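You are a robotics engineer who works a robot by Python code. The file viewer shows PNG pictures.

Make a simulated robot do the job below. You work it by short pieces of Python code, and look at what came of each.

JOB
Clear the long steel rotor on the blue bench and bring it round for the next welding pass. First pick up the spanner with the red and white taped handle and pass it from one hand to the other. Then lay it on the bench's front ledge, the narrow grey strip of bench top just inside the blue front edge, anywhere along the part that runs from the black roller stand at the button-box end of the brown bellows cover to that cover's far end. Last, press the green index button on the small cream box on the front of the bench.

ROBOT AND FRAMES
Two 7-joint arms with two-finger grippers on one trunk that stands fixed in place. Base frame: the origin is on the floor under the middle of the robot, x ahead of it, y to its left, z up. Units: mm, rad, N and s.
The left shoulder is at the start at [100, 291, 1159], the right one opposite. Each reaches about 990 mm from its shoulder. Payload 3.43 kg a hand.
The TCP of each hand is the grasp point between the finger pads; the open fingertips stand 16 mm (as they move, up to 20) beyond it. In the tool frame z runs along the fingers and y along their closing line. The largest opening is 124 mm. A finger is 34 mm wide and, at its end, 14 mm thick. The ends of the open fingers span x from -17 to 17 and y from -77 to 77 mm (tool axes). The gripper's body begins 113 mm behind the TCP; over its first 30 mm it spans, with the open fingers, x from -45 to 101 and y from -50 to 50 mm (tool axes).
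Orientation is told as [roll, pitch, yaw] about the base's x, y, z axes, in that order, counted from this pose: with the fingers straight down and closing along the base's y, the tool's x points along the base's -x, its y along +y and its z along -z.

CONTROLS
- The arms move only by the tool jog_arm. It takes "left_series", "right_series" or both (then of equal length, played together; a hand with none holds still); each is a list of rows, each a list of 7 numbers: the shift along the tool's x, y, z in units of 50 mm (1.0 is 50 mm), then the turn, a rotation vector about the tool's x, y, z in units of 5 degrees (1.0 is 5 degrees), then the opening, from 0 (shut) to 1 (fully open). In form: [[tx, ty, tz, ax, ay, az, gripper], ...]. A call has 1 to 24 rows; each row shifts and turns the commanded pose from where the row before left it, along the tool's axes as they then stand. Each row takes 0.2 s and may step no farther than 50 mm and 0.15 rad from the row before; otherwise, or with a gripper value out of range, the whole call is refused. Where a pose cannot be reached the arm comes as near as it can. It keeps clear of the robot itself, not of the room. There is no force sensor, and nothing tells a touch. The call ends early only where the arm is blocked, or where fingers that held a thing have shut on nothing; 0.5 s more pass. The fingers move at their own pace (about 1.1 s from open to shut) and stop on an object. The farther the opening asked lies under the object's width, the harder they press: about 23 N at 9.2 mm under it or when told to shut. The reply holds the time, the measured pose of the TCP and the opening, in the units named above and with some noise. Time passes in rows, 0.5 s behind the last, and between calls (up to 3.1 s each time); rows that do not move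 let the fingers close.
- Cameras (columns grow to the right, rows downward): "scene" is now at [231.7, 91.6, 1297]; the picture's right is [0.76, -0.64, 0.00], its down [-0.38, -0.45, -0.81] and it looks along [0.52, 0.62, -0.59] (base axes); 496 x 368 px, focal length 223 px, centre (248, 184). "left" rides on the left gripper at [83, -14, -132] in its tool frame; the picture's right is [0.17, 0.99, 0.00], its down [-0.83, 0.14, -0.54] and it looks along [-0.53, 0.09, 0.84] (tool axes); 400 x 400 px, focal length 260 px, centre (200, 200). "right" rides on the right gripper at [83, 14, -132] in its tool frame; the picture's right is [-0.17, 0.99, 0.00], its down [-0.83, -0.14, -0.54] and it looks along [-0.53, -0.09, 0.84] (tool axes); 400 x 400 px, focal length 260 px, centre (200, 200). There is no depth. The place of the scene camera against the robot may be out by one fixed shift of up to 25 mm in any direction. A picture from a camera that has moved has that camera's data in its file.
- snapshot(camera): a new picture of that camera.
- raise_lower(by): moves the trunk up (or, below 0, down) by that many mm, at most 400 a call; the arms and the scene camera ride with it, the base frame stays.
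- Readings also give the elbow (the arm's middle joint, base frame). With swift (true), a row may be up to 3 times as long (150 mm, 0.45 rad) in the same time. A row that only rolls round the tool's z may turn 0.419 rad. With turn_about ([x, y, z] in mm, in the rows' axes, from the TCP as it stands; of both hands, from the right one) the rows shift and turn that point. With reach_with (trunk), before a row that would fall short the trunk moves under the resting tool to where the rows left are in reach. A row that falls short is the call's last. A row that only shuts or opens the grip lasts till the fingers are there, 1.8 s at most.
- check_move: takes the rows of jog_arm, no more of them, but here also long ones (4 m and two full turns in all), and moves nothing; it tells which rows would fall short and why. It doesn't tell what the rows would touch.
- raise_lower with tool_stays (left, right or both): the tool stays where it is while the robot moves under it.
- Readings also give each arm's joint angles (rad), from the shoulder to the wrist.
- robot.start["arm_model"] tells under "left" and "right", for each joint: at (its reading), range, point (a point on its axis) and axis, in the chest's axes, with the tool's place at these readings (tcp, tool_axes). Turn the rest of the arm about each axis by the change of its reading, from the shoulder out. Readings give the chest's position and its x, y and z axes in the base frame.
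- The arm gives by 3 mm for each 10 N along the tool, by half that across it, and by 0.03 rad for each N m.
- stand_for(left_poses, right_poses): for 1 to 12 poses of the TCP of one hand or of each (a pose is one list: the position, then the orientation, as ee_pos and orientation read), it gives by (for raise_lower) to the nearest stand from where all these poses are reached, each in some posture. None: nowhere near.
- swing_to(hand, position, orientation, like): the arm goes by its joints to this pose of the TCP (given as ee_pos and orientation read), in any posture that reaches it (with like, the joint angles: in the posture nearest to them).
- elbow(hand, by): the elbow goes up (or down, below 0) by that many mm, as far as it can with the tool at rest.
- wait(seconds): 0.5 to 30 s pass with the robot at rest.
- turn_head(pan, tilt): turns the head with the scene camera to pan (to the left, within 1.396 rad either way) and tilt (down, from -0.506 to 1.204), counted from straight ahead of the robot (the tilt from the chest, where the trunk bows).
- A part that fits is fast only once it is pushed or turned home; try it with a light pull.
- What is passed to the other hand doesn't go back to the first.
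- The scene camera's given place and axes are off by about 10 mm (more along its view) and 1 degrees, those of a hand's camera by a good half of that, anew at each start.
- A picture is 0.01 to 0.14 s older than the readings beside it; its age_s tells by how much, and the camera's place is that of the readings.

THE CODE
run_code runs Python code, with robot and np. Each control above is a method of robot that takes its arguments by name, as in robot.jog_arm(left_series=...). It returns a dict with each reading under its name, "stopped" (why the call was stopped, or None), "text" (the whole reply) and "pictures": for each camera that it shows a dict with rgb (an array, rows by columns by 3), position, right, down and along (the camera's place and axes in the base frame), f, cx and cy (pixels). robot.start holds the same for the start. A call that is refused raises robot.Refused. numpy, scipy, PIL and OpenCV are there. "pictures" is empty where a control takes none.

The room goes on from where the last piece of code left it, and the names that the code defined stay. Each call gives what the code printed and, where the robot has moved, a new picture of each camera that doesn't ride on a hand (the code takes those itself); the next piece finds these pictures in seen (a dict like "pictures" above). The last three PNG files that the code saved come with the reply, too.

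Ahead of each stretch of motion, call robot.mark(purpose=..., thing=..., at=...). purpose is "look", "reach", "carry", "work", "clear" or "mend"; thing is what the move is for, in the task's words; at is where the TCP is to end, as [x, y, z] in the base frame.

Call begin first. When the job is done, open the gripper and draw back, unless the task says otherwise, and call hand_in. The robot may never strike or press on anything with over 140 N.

Request:
begin()

```text
The code runs in /workdir/runs/start0.
t: 0.0
left_ee_pos: [478.6, 523.2, 1062.1]
left_orientation: [0.001, 0.0, 0.0]
left_width: 124.0
left_joint angles: [0.349, 2.26, 0.36, 1.857, -1.372, 0.635, 2.143]
left_elbow: [195.5, 583.0, 1393.7]
right_ee_pos: [512.9, 17.8, 1002.3]
right_orientation: [0.0, -0.001, -0.001]
right_width: 124.2
right_joint angles: [2.829, -0.024, -1.89, 1.658, -1.175, 0.613, -3.011]
right_elbow: [411.6, -251.5, 1379.3]
trunk travel left (down, up): [-310.0, 281.0]
chest position: [83.4, 0.5, 1170.5]
chest axes: [[0.8173, -0.0002, -0.5762], [0.0002, 1.0, 0.0], [0.5762, -0.0001, 0.8173]]
head pan, tilt: [0.871, 0.632]
at 0 s; pictures: scene
```

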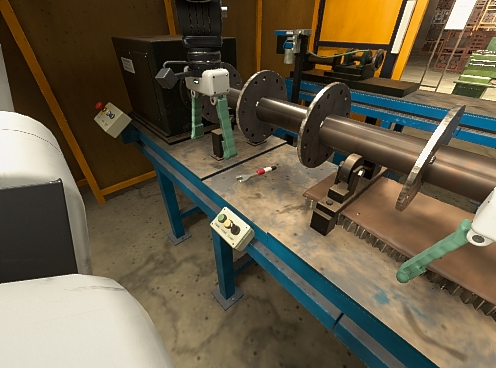

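```python
from PIL import Image
import json
print({k:v for k,v in robot.start.items() if k not in('pictures',)})
def sv(p,name,s=2,crop=None):
    im=Image.fromarray(p['rgb'])
    if crop: im=im.crop(crop)
    im=im.resize((int(im.width*s),int(im.height*s)),Image.LANCZOS); im.save(name)
P={}
for c in ['scene','left','right']:
    r=robot.snapshot(camera=c); P[c]=r['pictures'][c]; sv(P[c],c+'.png',2.5)
    print({k:v for k,v in P[c].items() if k!='rgb'})
```

```text
{'stopped': None, 'text': 't: 0.0\nleft_ee_pos: [478.6, 523.2, 1062.1]\nleft_orientation: [0.001, 0.0, 0.0]\nleft_width: 124.0\nleft_joint angles: [0.349, 2.26, 0.36, 1.857, -1.372, 0.635, 2.143]\nleft_elbow: [195.5, 583.0, 1393.7]\nright_ee_pos: [512.9, 17.8, 1002.3]\nright_orientation: [0.0, -0.001, -0.001]\nright_width: 124.2\nright_joint angles: [2.829, -0.024, -1.89, 1.658, -1.175, 0.613, -3.011]\nright_elbow: [411.6, -251.5, 1379.3]\ntrunk travel left (down, up): [-310.0, 281.0]\nchest position: [83.4, 0.5, 1170.5]\nchest axes: [[0.8173, -0.0002, -0.5762], [0.0002, 1.0, 0.0], [0.5762, -0.0001, 0.8173]]\nhead pan, tilt: [0.871, 0.632]', 't': 0.0, 'left_ee_pos': [478.6, 523.2, 1062.1], 'left_orientation': [0.001, 0.0, 0.0], 'left_width': 124.0, 'left_joint angles': [0.349, 2.26, 0.36, 1.857, -1.372, 0.635, 2.143], 'left_elbow': [195.5, 583.0, 1393.7], 'right_ee_pos': [512.9, 17.8, 1002.3], 'right_orientation': [0.0, -0.001, -0.001], 'right_width': 124.2, 'right_joint angles': [2.829, -0.024, -1.89, 1.658, -1.175, 0.613, -3.011], 'right_elbow': [411.6, -251.5, 1379.3], 'trunk travel left (down, up)': [-310.0, 281.0], 'chest position': [83.4, 0.5, 1170.5], 'chest axes': [[0.8173, -0.0002, -0.5762], [0.0002, 1.0, 0.0], [0.5762, -0.0001, 0.8173]], 'head pan, tilt': [0.871, 0.632], 'arm_model': {'left': {'at':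 [0.34819, 2.26055, 0.35884, 1.85773, -1.372, 0.63495, 2.14326], 'range': [[-1.15192, 2.96706], [-0.40143, 2.56563], [-2.56563, 2.56563], [0.03491, 2.51327], [-1.46608, 1.46608], [-2.00713, 2.00713], [-3.00197, 3.00197]], 'point': [[20.0, 216.1, 0.0], [20.0, 291.0, 0.0], [-5.1, 380.0, 69.0], [-38.2, 580.7, 248.6], [186.8, 483.4, 377.1], [245.1, 523.5, 339.1], [276.8, 523.5, 294.2]], 'axis': [[0.0, -1.0, 0.0], [0.94, 0.0, 0.3412], [0.2171, -0.7715, -0.5981], [0.5765, 0.5958, -0.5592], [-0.0147, -0.6767, -0.7361], [-0.687, 0.5418, -0.4843], [-0.5762, -0.0001, 0.8173]], 'slides': [False, False, False, False, False, False, False], 'tcp': [386.3, 523.5, 138.9], 'tool_axes': [[-0.8173, 0.0, -0.5762], [0.0, 1.0, 0.0001], [0.5762, 0.0001, -0.8173]]}, 'right': {'at': [2.82883, -0.02531, -1.88949, 1.65736, -1.17426, 0.61244, -3.00999], 'range': [[-1.15192, 2.96706], [-0.40143, 2.56563], [-2.56563, 2.56563], [0.03491, 2.51327], [-1.46608, 1.46608], [-2.00713, 2.00713], [-3.00197, 3.00197]], 'point': [[20.0, -216.0, 0.0], [20.0, -291.0, 0.0], [55.5, -288.1, 109.8], [147.7, -250.8, 362.2], [230.7, 12.1, 337.0], [305.9, 18.2, 309.7], [337.6, 18.2, 264.7]], 'axis': [[0.0, -1.0, 0.0], [0.9515, 0.0, -0.3078], [0.3077, 0.0253, 0.9512], [-0.906, 0.3133, 0.2847], [0.3317, 0.1072, 0.9373], [-0.1072, 0.9914, -0.0755], [0.5764, 0.0001, -0.8172]], 'slides': [False, False, False, False, False, False, False], 'tcp': [447.2, 18.2, 109.5], 'tool_axes': [[-0.8172, 0.0002, -0.5764], [0.0001, 1.0, 0.0001], [0.5764, 0.0001, -0.8172]]}}}
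{'position': array([ 231.7,   91.6, 1297. ]), 'right': array([ 0.7649, -0.6441,  0.    ]), 'down': array([-0.3803, -0.4517, -0.8071]), 'along': array([ 0.5198,  0.6174, -0.5905]), 'f': 223.0, 'cx': 248.0, 'cy': 184.0, 'age_s': 0.033}
{'position': array([ 397.2,  509.1, 1195.5]), 'right': array([-1.667e-01,  9.860e-01, -9.000e-04]), 'down': array([0.8308, 0.1409, 0.5385]), 'along': array([ 0.531 ,  0.089 , -0.8426]), 'f': 259.7, 'cx': 200.0, 'cy': 200.0, 'age_s': 0.048}
{'position': array([ 428.4,   32.4, 1135.2]), 'right': array([ 1.659e-01,  9.861e-01, -9.000e-04]), 'down': array([ 0.8305, -0.1392,  0.5393]), 'along': array([ 0.5317, -0.0902, -0.8421]), 'f': 259.7, 'cx': 200.0, 'cy': 200.0, 'age_s': 0.026}
at 0 s; pictures: scene.png, left.png, right.png
```

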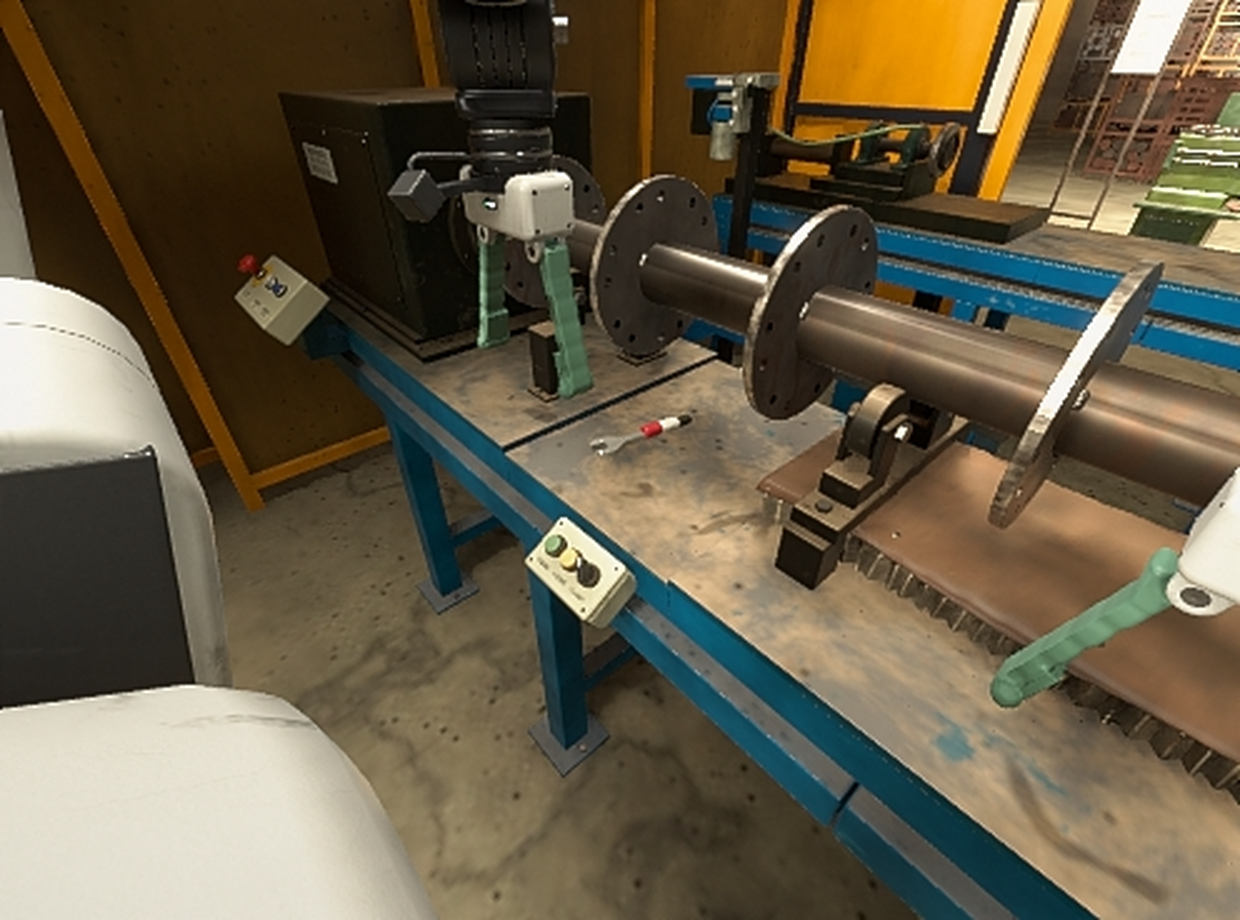

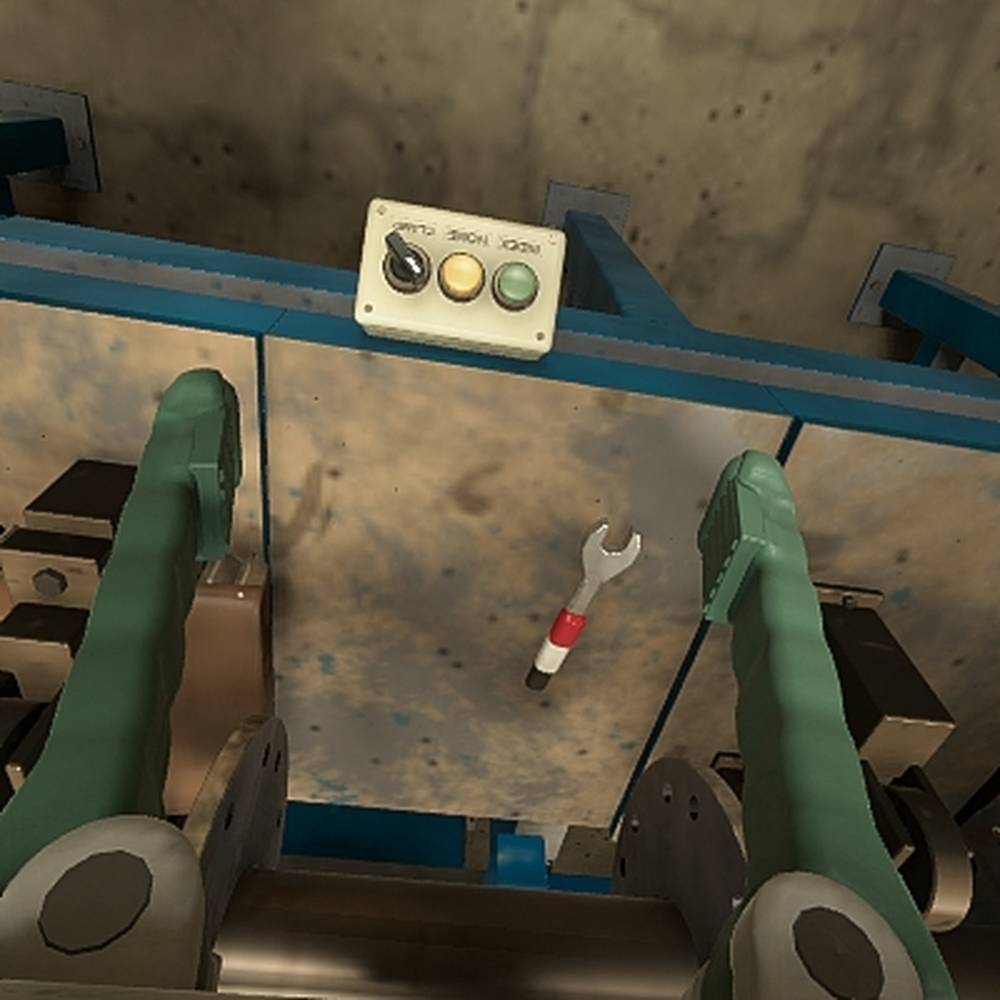

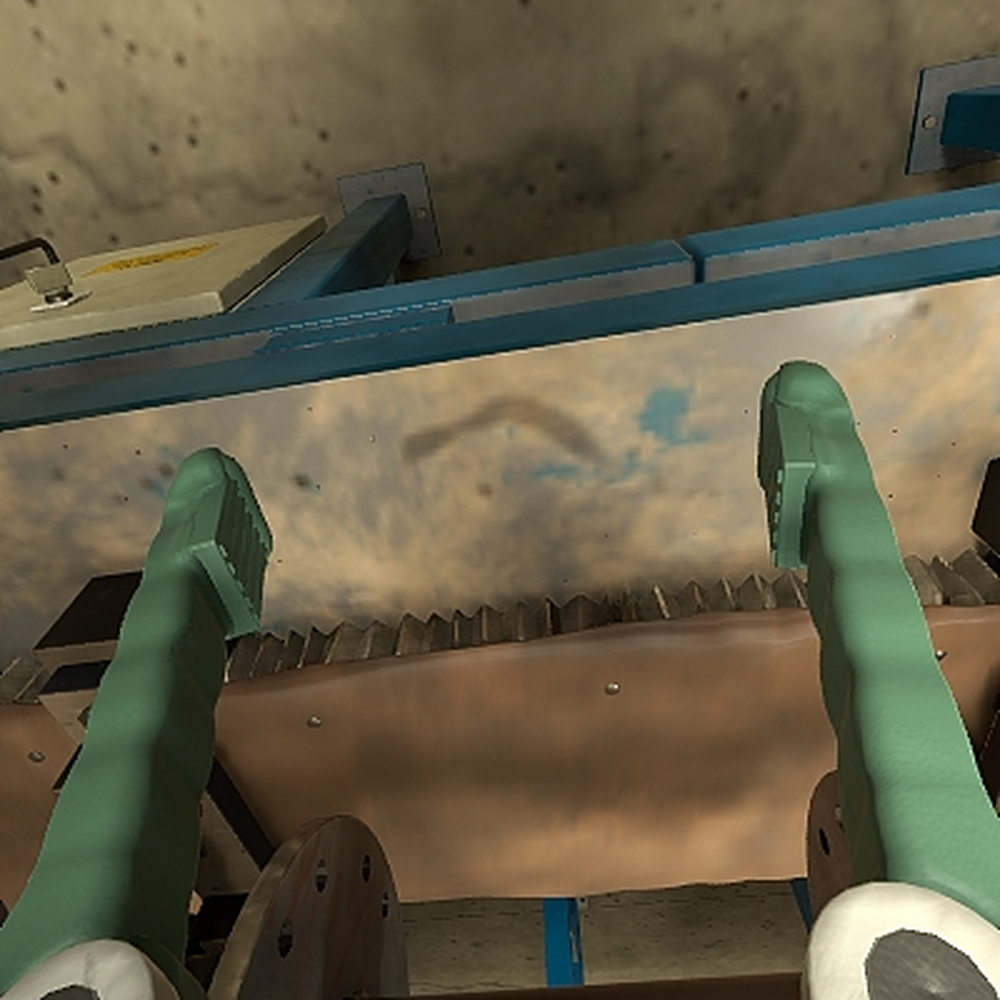

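```python
def zoom(p,name,box,s=10,grid=10):
    from PIL import ImageDraw
    im=Image.fromarray(p['rgb']).crop(box)
    im=im.resize((im.width*s,im.height*s),Image.BICUBIC)
    d=ImageDraw.Draw(im)
    for u in range((box[0]//grid+1)*grid,box[2],grid):
        x=(u-box[0])*s; d.line([(x,0),(x,8)],fill=(255,255,0)); d.text((x+2,8),str(u),fill=(255,255,0))
    for v in range((box[1]//grid+1)*grid,box[3],grid):
        y=(v-box[1])*s; d.line([(0,y),(8,y)],fill=(255,255,0)); d.text((10,y-4),str(v),fill=(255,255,0))
    im.save(name)
zoom(P['scene'],'a.png',(195,150,295,260))
zoom(P['left'],'b.png',(180,190,280,290))
zoom(P['left'],'c.png',(135,70,235,155))
```

```text
at 0 s; pictures: a.png, b.png, c.png
```

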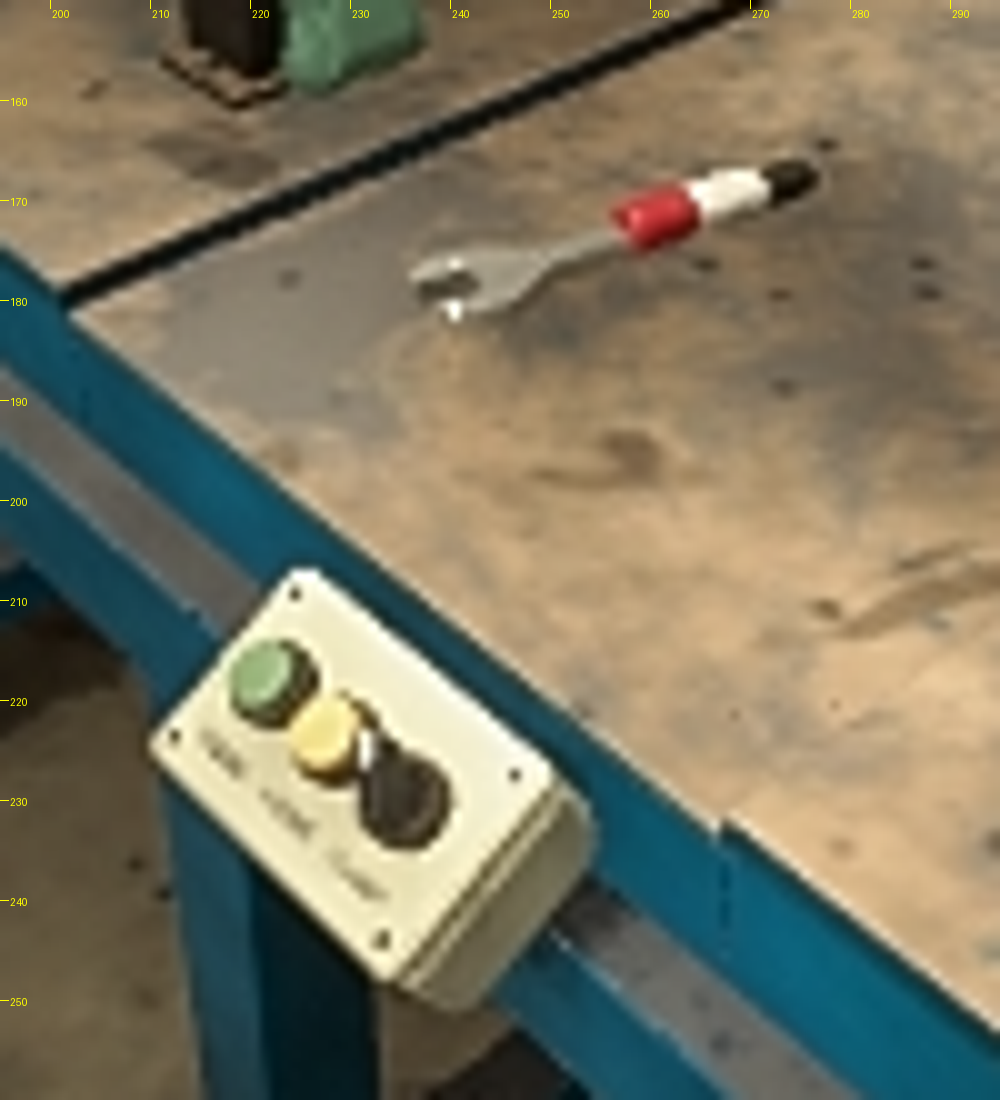

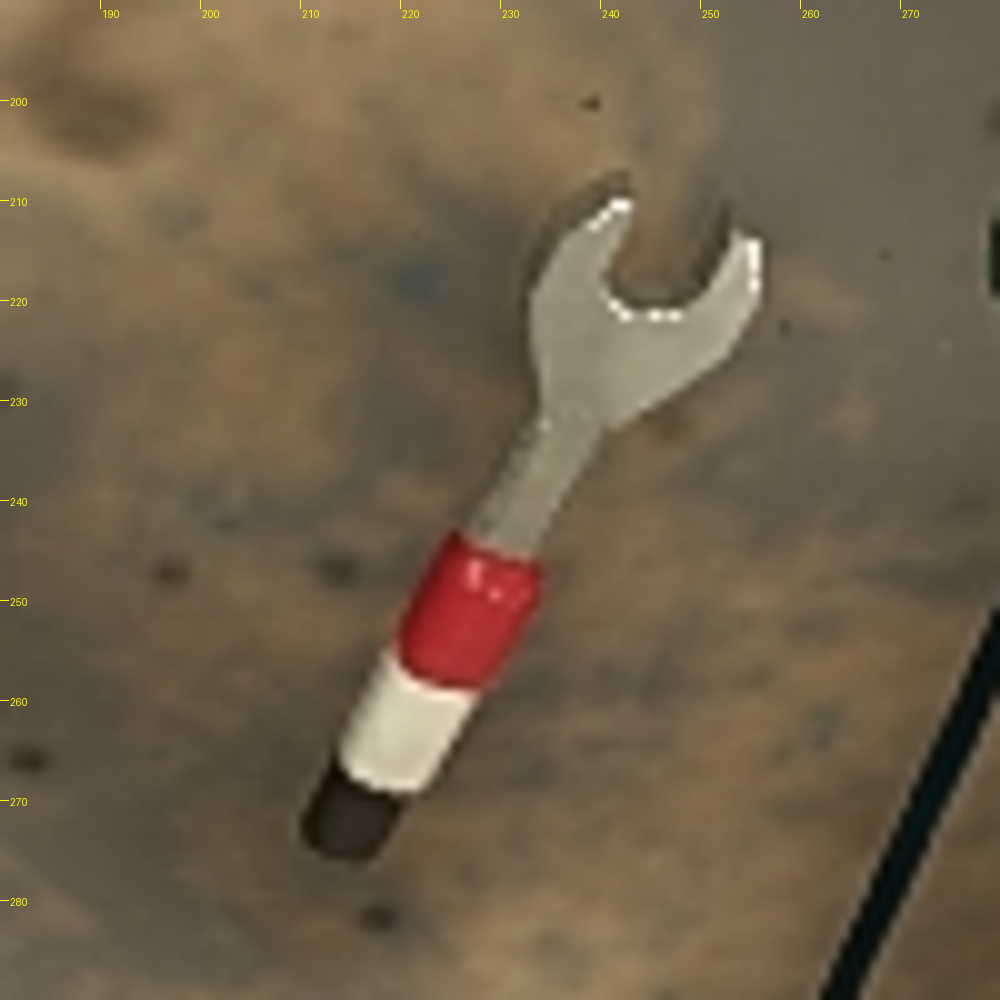

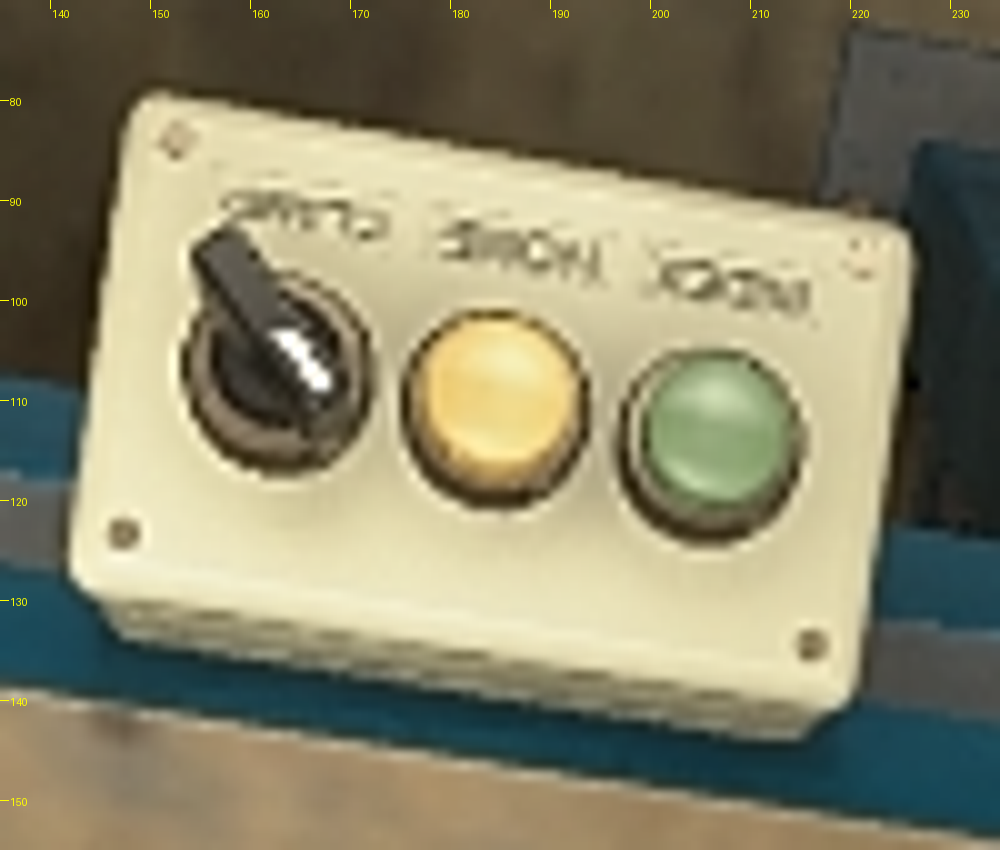

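```python
def ray(p,u,v):
    d=p['along']+p['right']*(u-p['cx'])/p['f']+p['down']*(v-p['cy'])/p['f']
    return np.array(p['position'],float),d/np.linalg.norm(d)
def tri(*obs):
    A=np.zeros((3,3));b=np.zeros(3);rs=[ray(*o) for o in obs]
    for o,d in rs:
        M=np.eye(3)-np.outer(d,d);A+=M;b+=M@o
    x=np.linalg.solve(A,b)
    return x.round(1),[round(float(np.linalg.norm(np.cross(x-o,d))),1) for o,d in rs]
def onz(p,u,v,z):
    o,d=ray(p,u,v);return (o+d*(z-o[2])/d[2]).round(1)
def proj(p,x):
    d=np.array(x)-p['position'];z=d@p['along']
    return np.array([p['cx']+p['f']*(d@p['right'])/z,p['cy']+p['f']*(d@p['down'])/z])
S,L,R=P['scene'],P['left'],P['right']
pairs={'green':((221,217.7),(206.5,112.7)),'yellow':((227.3,223.5),(185,108.5)),
's1':((224.5,209.3),(216.2,134.4)),'s2':((246.5,227.4),(147.3,123.3)),'s3':((233.3,243.9),(152.5,84)),'s4':((212.4,223.6),(221.2,95.7)),
'blackend':((276.3,167.2),(213.2,274.5)),'redwhite':((264.3,170.3),(223.7,256.8)),'redstart':((257,172.6),(229.8,245.5)),
'jaw1':((240.3,181),(242.3,210)),'jaw2':((236.3,177.8),(255,214)),
'spot1':((277.6,164.5),(217.8,281.6)),'spot2':((265.5,176.3),(213.8,246.8)),'spot3':((273,179.4),(197,247.1)),'gapcorner':((201.5,181),(319,167))}
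for k,(a,b) in pairs.items(): print(k,tri((S,*a),(L,*b)))
zoom(S,'a.png',(280,130,496,368),5,20)
zoom(R,'b.png',(0,50,400,400),3,20)
zoom(L,'c.png',(0,50,400,400),3,20)
```

```text
green (array([494. , 535.4, 792.7]), [0.6, 0.6])
yellow (array([494. , 502.2, 792.7]), [0.0, 0.0])
s1 (array([522.8, 556.1, 797.3]), [0.9, 0.9])
s2 (array([525. , 448.2, 797.7]), [0.9, 0.9])
s3 (array([473.7, 447.4, 763.8]), [0.6, 0.6])
s4 (array([471.4, 555.1, 765.4]), [0.5, 0.5])
blackend (array([816.5, 608. , 816.7]), [0.3, 0.3])
redwhite (array([758.1, 617.5, 821.1]), [0.5, 0.5])
redstart (array([724. , 622. , 823.1]), [0.3, 0.3])
jaw1 (array([644.5, 626.6, 816.7]), [0.3, 0.3])
jaw2 (array([645.7, 650.4, 819.2]), [1.3, 1.3])
spot1 (array([840.5, 623.1, 813.3]), [0.1, 0.1])
spot2 (array([744.3, 595.2, 810.4]), [0.1, 0.1])
spot3 (array([752.2, 562.6, 809.4]), [0.5, 0.5])
gapcorner (array([543.7, 733. , 806.3]), [2.5, 2.5])
at 0 s; pictures: a.png, b.png, c.png
```

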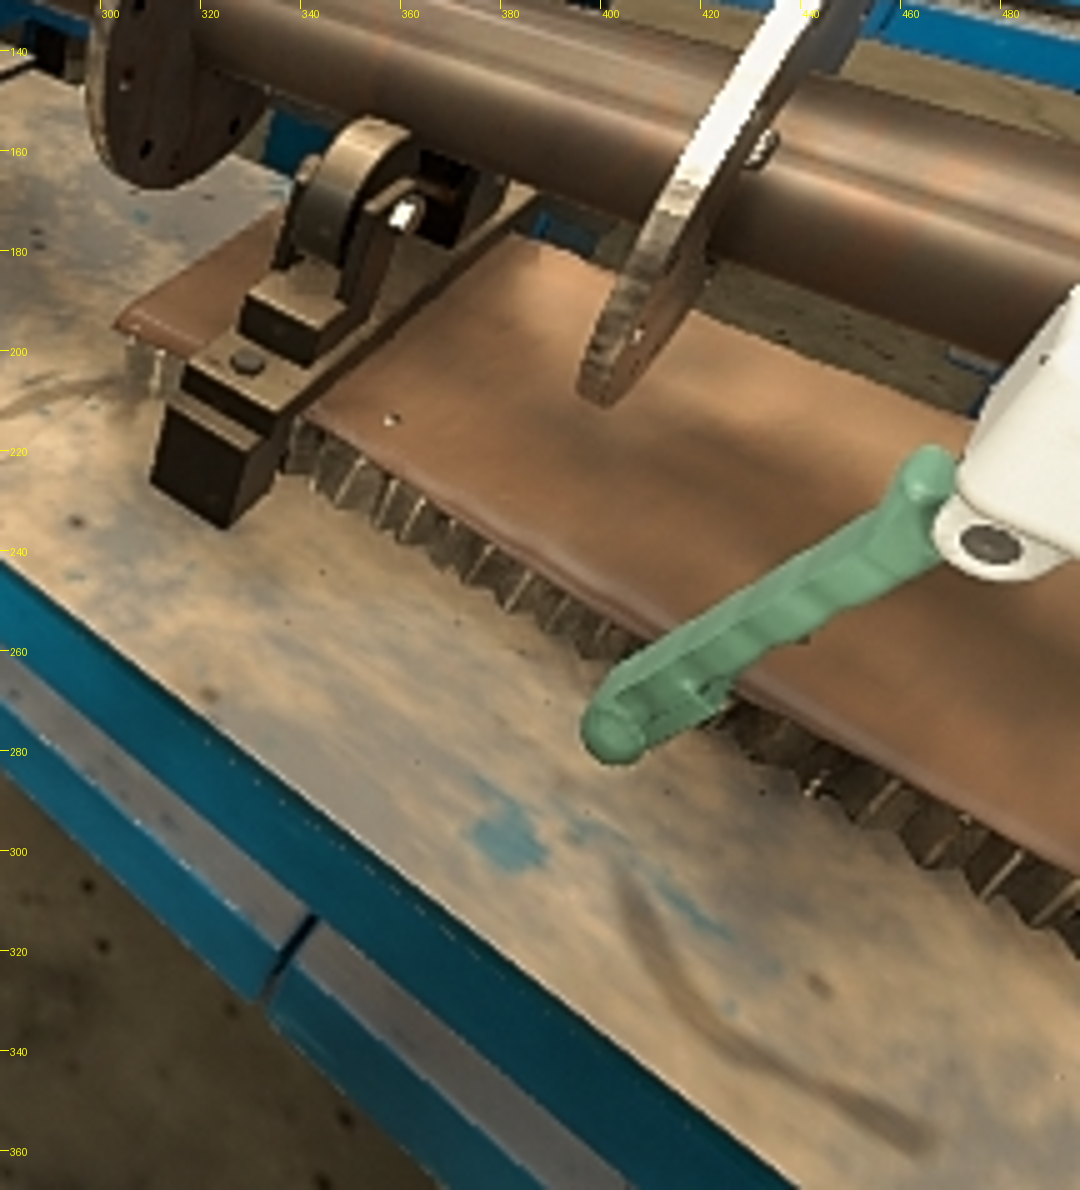

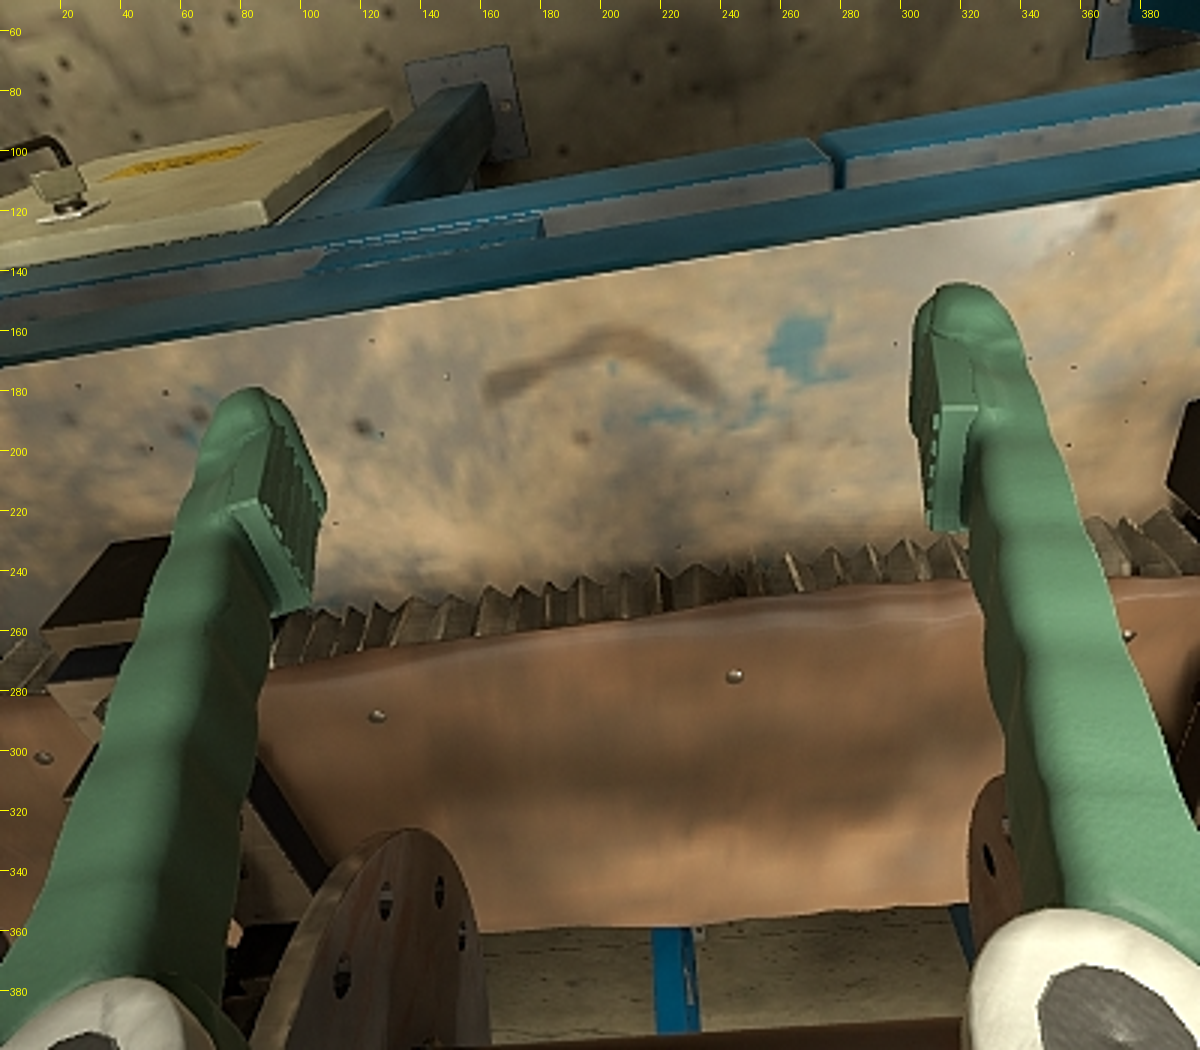

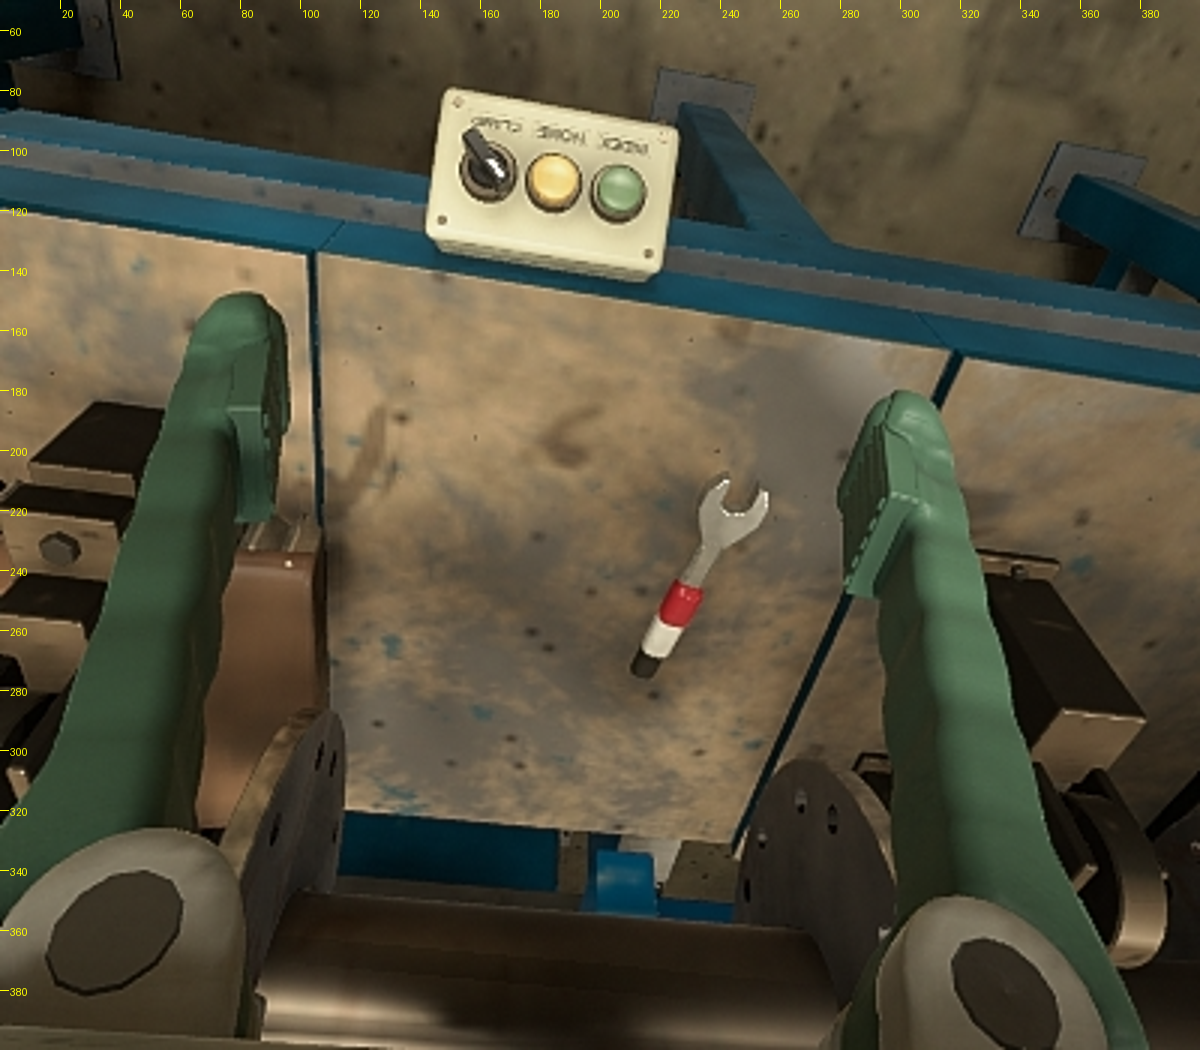

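```python
zoom(S,'a.png',(300,270,400,368),10,10)
zoom(R,'b.png',(230,80,330,180),10,10)
for k,(a,b) in {'g_in':((342.5,313.5),(279.3,112.5)),'g_out':((335,324),(279.5,103.5)),'g_low':((332,331),(272.5,95)),
 'spot':((443.5,327),(194,195.5)),'rivet':((358.3,214),(376,261.7)),'sp2':((321.7,269),(368.5,123)),'sp3':((363.5,282.3),(298.3,164.3))}.items(): print(k,tri((S,*a),(R,*b)))
```

```text
g_in (array([539.3, 128.7, 768.7]), [4.6, 4.6])
g_out (array([536.3, 135.8, 721.9]), [1.2, 1.2])
g_low (array([528.4, 132.2, 698.6]), [0.5, 0.5])
spot (array([573.9,   3.5, 895.3]), [2.4, 2.4])
rivet (array([744.2, 236. , 870.6]), [2.7, 2.7])
sp2 (array([545. , 206.5, 844.4]), [3.1, 3.1])
sp3 (array([580.1, 128.9, 851.8]), [3.8, 3.8])
at 0 s; pictures: a.png, b.png
```

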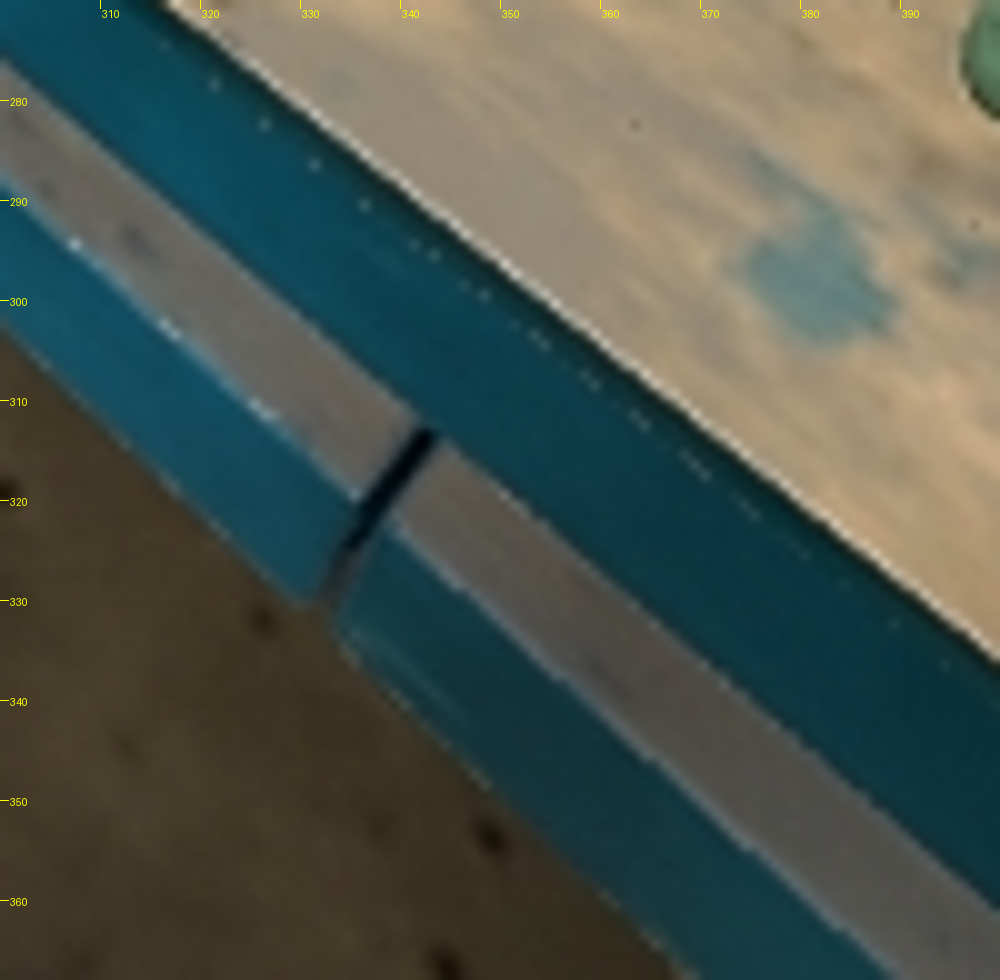

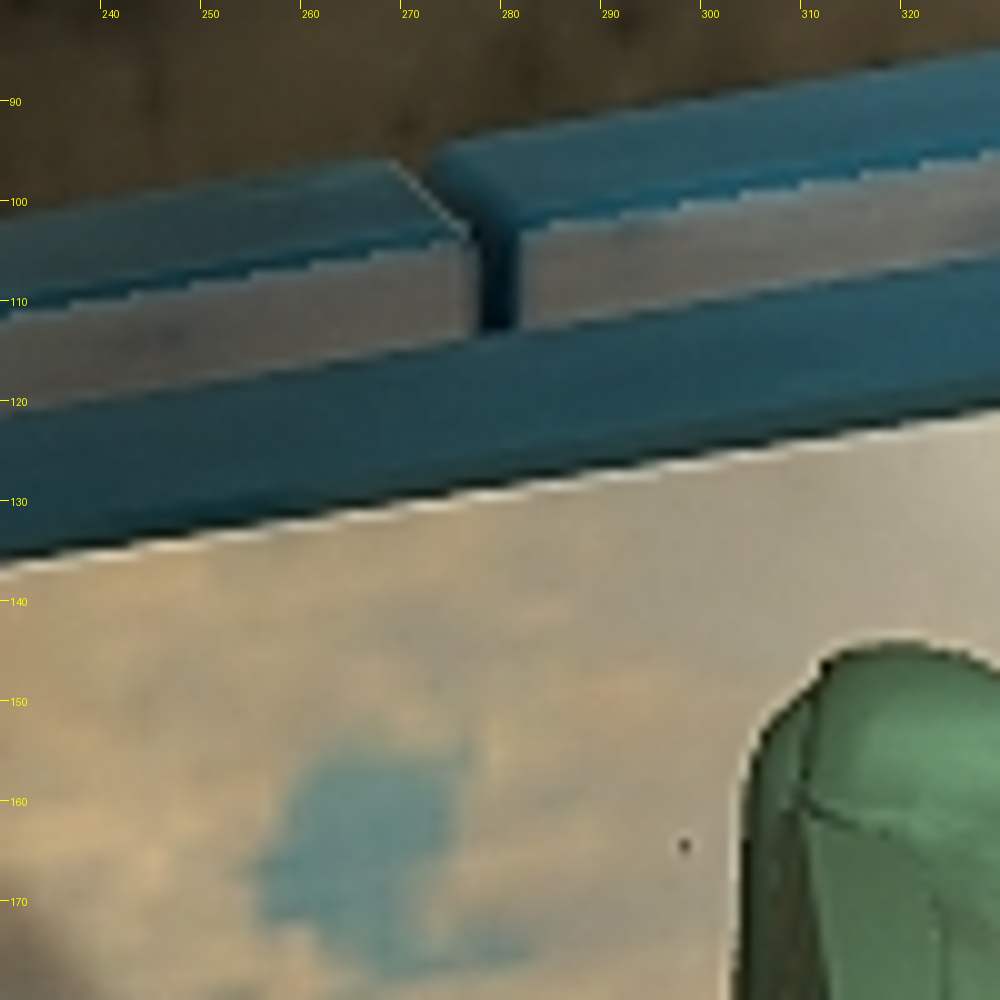

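```python
from scipy.optimize import least_squares
from scipy.spatial.transform import Rotation as Rot
def cylres(q):
    out=[]
    for p,u,v,s in [(S,330,114,1),(S,400,130,1),(S,496,153,1),(S,322,140,-1),(S,400,170,-1),(S,470,199,-1),(L,100,348,-1),(L,270,360,-1)]:
        o,d=ray(p,u,v);d2=d[[0,2]]/np.linalg.norm(d[[0,2]]);n=np.array([-d2[1],d2[0]])
        out.append((o[[0,2]]-q[:2])@n-s*q[2])
    return out
f=least_squares(cylres,[880,1000,50]);print(f.x,f.fun.round(1))
for nm,(u,v) in {'tubeB':(258,108),'tubeA':(322,124),'tubeC':(432,160)}.items():
    o,d=ray(S,u,v); t=(f.x[0]-f.x[2]*.9-o[0])/d[0]; print(nm,(o+d*t).round())
print('edge L',[onz(L,*a,810) for a in [(0,121),(104,134),(319,167),(399,180)]])
print('edge R',[onz(R,*a,815) for a in [(0,172),(230,137),(330,121),(399,110)]])
print('edge S',[onz(S,*a,810) for a in [(201.5,181),(266,233)]],[onz(S,*a,815) for a in [(267.5,231.5),(316,270),(400,336)]])
print('bellows',[onz(R,*a,815) for a in [(120,254),(200,243),(300,231)]])
print('stand1',[onz(S,*a,815) for a in [(310,226),(325,235.5),(335,226)]],onz(L,32,184,815),'stand2',onz(R,37,231,815))
AM=robot.start['arm_model']
def fk(side,q,st):
    m=AM[side];C=np.array(st['chest axes']).T;c=np.array(st['chest position'])
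    Rm=np.eye(3);t=np.zeros(3);pts=[]
    for i in range(7):
        p=np.array(m['point'][i]);a=np.array(m['axis'][i]);a=a/np.linalg.norm(a)
        pts.append(C@(Rm@p+t)+c)
        Ri=Rot.from_rotvec(a*(q[i]-m['at'][i])).as_matrix()
        t=t+Rm@(p-Ri@p);Rm=Rm@Ri
    return C@(Rm@np.array(m['tcp'])+t)+c, C@Rm@np.array(m['tool_axes']).T, np.array(pts)
for s in ['left','right']: print(fk(s,robot.start[s+'_joint angles'],robot.start))
zoom(S,'a.png',(145,20,265,170),7,10)
```

```text
[ 342.89406129 1246.07965579   11.29801804] [-1.7  0.2  1.5  6.3  6.4  5.8 -9.6 -9. ]
tubeB [ 333.  201. 1250.]
tubeA [ 333.  152. 1254.]
tubeC [ 333.  103. 1254.]
edge L [array([553.1, 235.7, 810. ]), array([547.4, 386.5, 810. ]), array([544.8, 730.3, 810. ]), array([545. , 872.3, 810. ])]
edge R [array([ 540.3, -264.7,  815. ]), array([543.4,  51.3, 815. ]), array([543.6, 174.2, 815. ]), array([543.8, 254.3, 815. ])]
edge S [array([538.7, 728.3, 810. ]), array([547.5, 387.3, 810. ])] [array([551.4, 385.5, 815. ]), array([555.8, 223.5, 815. ]), array([562.1,  36.9, 815. ])]
bellows [array([ 715.1, -153.2,  815. ]), array([713. , -15.8, 815. ]), array([714.3, 144.7, 815. ])]
stand1 [array([660.7, 320.9, 815. ]), array([663.6, 271.9, 815. ]), array([716.3, 274. , 815. ])] [652.7 266.7 815. ] stand2 [ 645.4 -266.6  815. ]
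(array([ 479.73114868,  523.73966071, 1062.04570426]), array([[-9.99983416e-01,  5.09903344e-04,  2.11252606e-03],
       [ 4.71615340e-04,  9.99999547e-01, -8.09656036e-04],
       [-2.11287614e-03, -7.93296033e-04, -9.99983202e-01]]), array([[  99.78922   ,  216.596     , 1158.976     ],
       [  99.8042    ,  291.496     , 1158.976     ],
       [ 118.99535125,  380.53450391, 1229.80063337],
       [ 195.29955183,  581.29998959, 1395.64471971],
       [ 453.26712609,  483.92408445, 1371.65587685],
       [ 479.1660983 ,  523.96252684, 1307.02786319],
       [ 479.31923812,  523.91252149, 1252.06577516]]))
(array([ 512.12570301,   17.78505083, 1002.39085954]), array([[-1.00001903e+00,  6.25485971e-04, -2.73590265e-04],
       [ 7.07411608e-04,  9.99999600e-01, -5.96891578e-04],
       [ 2.73183592e-04, -6.39455802e-04, -1.00001907e+00]]), array([[  99.7028    , -215.504     , 1158.976     ],
       [  99.6878    , -290.504     , 1158.976     ],
       [ 191.96043888, -287.77324895, 1228.27834828],
       [ 412.77805284, -250.87385488, 1381.49359774],
       [ 466.37393706,   11.96616966, 1313.07467365],
       [ 512.11768239,   17.95581923, 1247.43135957],
       [ 512.06985607,   17.91750996, 1192.38734858]]))
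at 0 s; pictures: a.png
```

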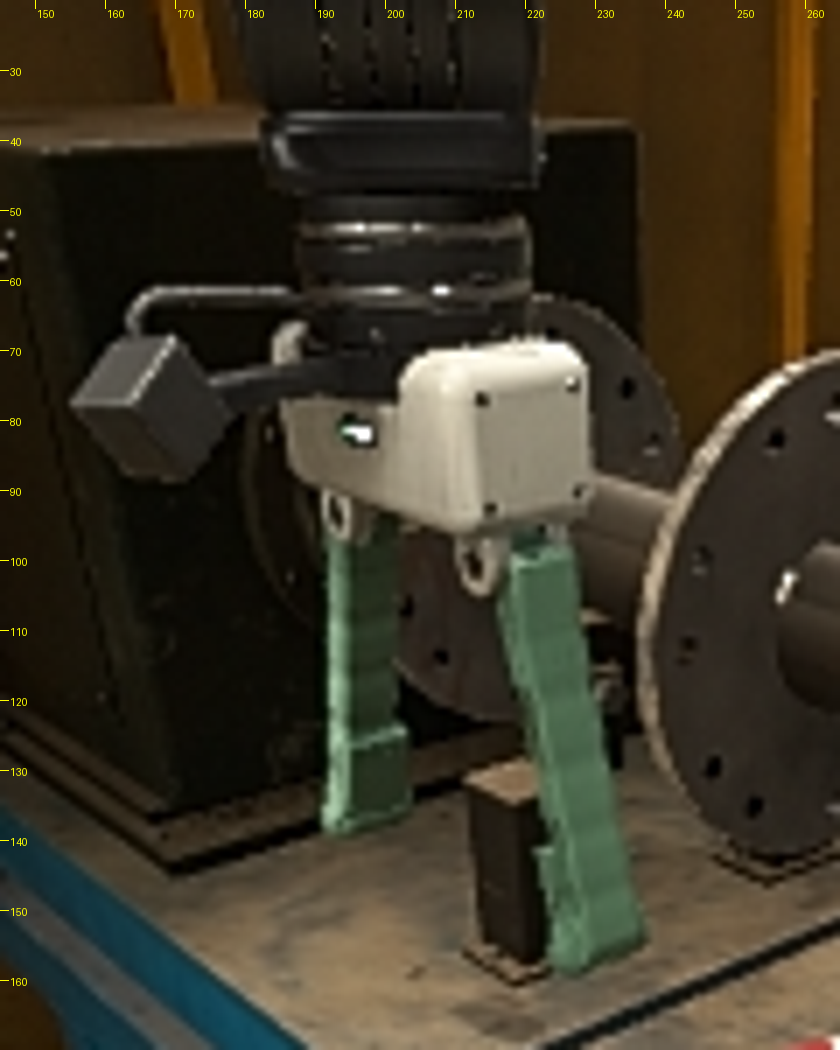

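```python
def cylres(q):
    out=[]
    for p,u,v,s in [(S,330,114,1),(S,400,130,1),(S,496,153,1),(S,322,140,-1),(S,400,170,-1),(S,470,199,-1),(L,100,348,-1),(L,270,360,-1)]:
        o,d=ray(p,u,v);d2=d[[0,2]]/np.linalg.norm(d[[0,2]]);n=np.array([-d2[1],d2[0]])
        out.append(np.degrees(np.arctan2(d2[1],d2[0])))
    return out
print(cylres(0))
for k,(a,b) in {'holeA':((309,159.5),(111,303)),'holeA2':((305,145),(91,327)),'holeB':((253,135),(267,316)),'holeB2':((247,129),(277,322)),'bolt':((329.5,202),(20,232))}.items(): print(k,tri((S,*a),(L,*b)))
R0=np.diag([-1.,1,-1])
def rpy2R(o): return Rot.from_euler('xyz',o).as_matrix()@R0
def R2rpy(M): return Rot.from_matrix(M@R0.T).as_euler('xyz')
def ik(side,pos,M,q0,st,w=0.5):
    lo,hi=np.array(AM[side]['range']).T;q0=np.clip(q0,lo+1e-3,hi-1e-3)
    def res(q):
        p,Rm,_=fk(side,q,st)
        return np.r_[p-pos,300*Rot.from_matrix(Rm@M.T).as_rotvec(),w*(q-q0)]
    f=least_squares(res,q0,bounds=(lo,hi));return f.x.round(2),round(np.linalg.norm(f.fun[:6]),1),fk(side,f.x,st)[2][3].round()
st=robot.start
D=np.radians
for t in [0,5,10,15,20,25]:
    o=[0,-D(t),D(-9.5)]
    print(t,rpy2R(o)[:,2].round(2),ik('left',np.array([733,621,830]),rpy2R(o),st['left_joint angles'],st))
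    print(robot.stand_for(left_poses=[[733,621,830]+o])['text'])
```

```text
[np.float64(-20.11739398353682), np.float64(-19.21878992965488), np.float64(-18.57478698393617), np.float64(-26.937665875518302), np.float64(-26.87874578651886), np.float64(-27.180238913935714), np.float64(-26.60973751194153), np.float64(-27.118831442612905)]
holeA (array([764.7, 432. , 946.9]), [2.6, 2.6])
holeA2 (array([ 723. ,  426.7, 1011.5]), [2.8, 2.8])
holeB (array([744.4, 672.8, 953.9]), [1.5, 1.5])
holeB2 (array([712.4, 670. , 985.4]), [2.7, 2.7])
bolt (array([678.4, 294.2, 910.4]), [4.3, 4.3])
0 [ 0.  0. -1.] (array([-0.73,  2.57,  0.45,  0.68, -0.88,  0.85,  1.74]), np.float64(21.2), array([ 428.,  489., 1205.]))
by: -200.0
5 [ 0.09 -0.01 -1.  ] (array([-0.73,  2.57,  0.42,  0.67, -0.78,  0.87,  1.81]), np.float64(1.7), array([ 428.,  490., 1203.]))
by: -200.0
10 [ 0.17 -0.03 -0.98] (array([-0.64,  2.48,  0.4 ,  0.87, -0.64,  0.74,  1.92]), np.float64(0.0), array([ 406.,  517., 1228.]))
by: -200.0
15 [ 0.26 -0.04 -0.97] (array([-0.59,  2.39,  0.46,  0.99, -0.61,  0.6 ,  1.91]), np.float64(0.0), array([ 383.,  543., 1236.]))
by: -200.0
20 [ 0.34 -0.06 -0.94] (array([-0.56,  2.31,  0.48,  1.1 , -0.56,  0.49,  1.91]), np.float64(0.0), array([ 361.,  565., 1238.]))
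by: -200.0
25 [ 0.42 -0.07 -0.91] (array([-0.53,  2.24,  0.5 ,  1.19, -0.49,  0.4 ,  1.91]), np.float64(0.0), array([ 340.,  584., 1237.]))
by: -200.0
at 0 s; pictures: scene
```

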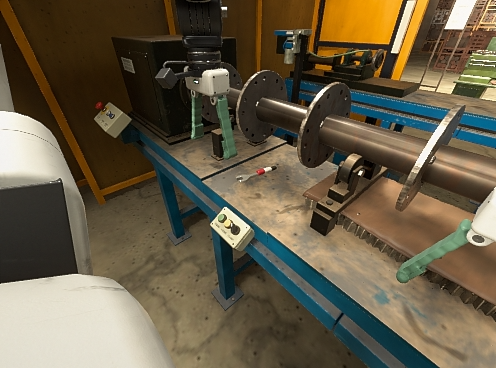

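```python
zoom(S,'a.png',(228,62,368,175),8,10)
zoom(L,'b.png',(60,275,160,400),8,10)
zoom(L,'c.png',(220,275,320,400),8,10)
```

```text
at 0 s; pictures: a.png, b.png, c.png
```

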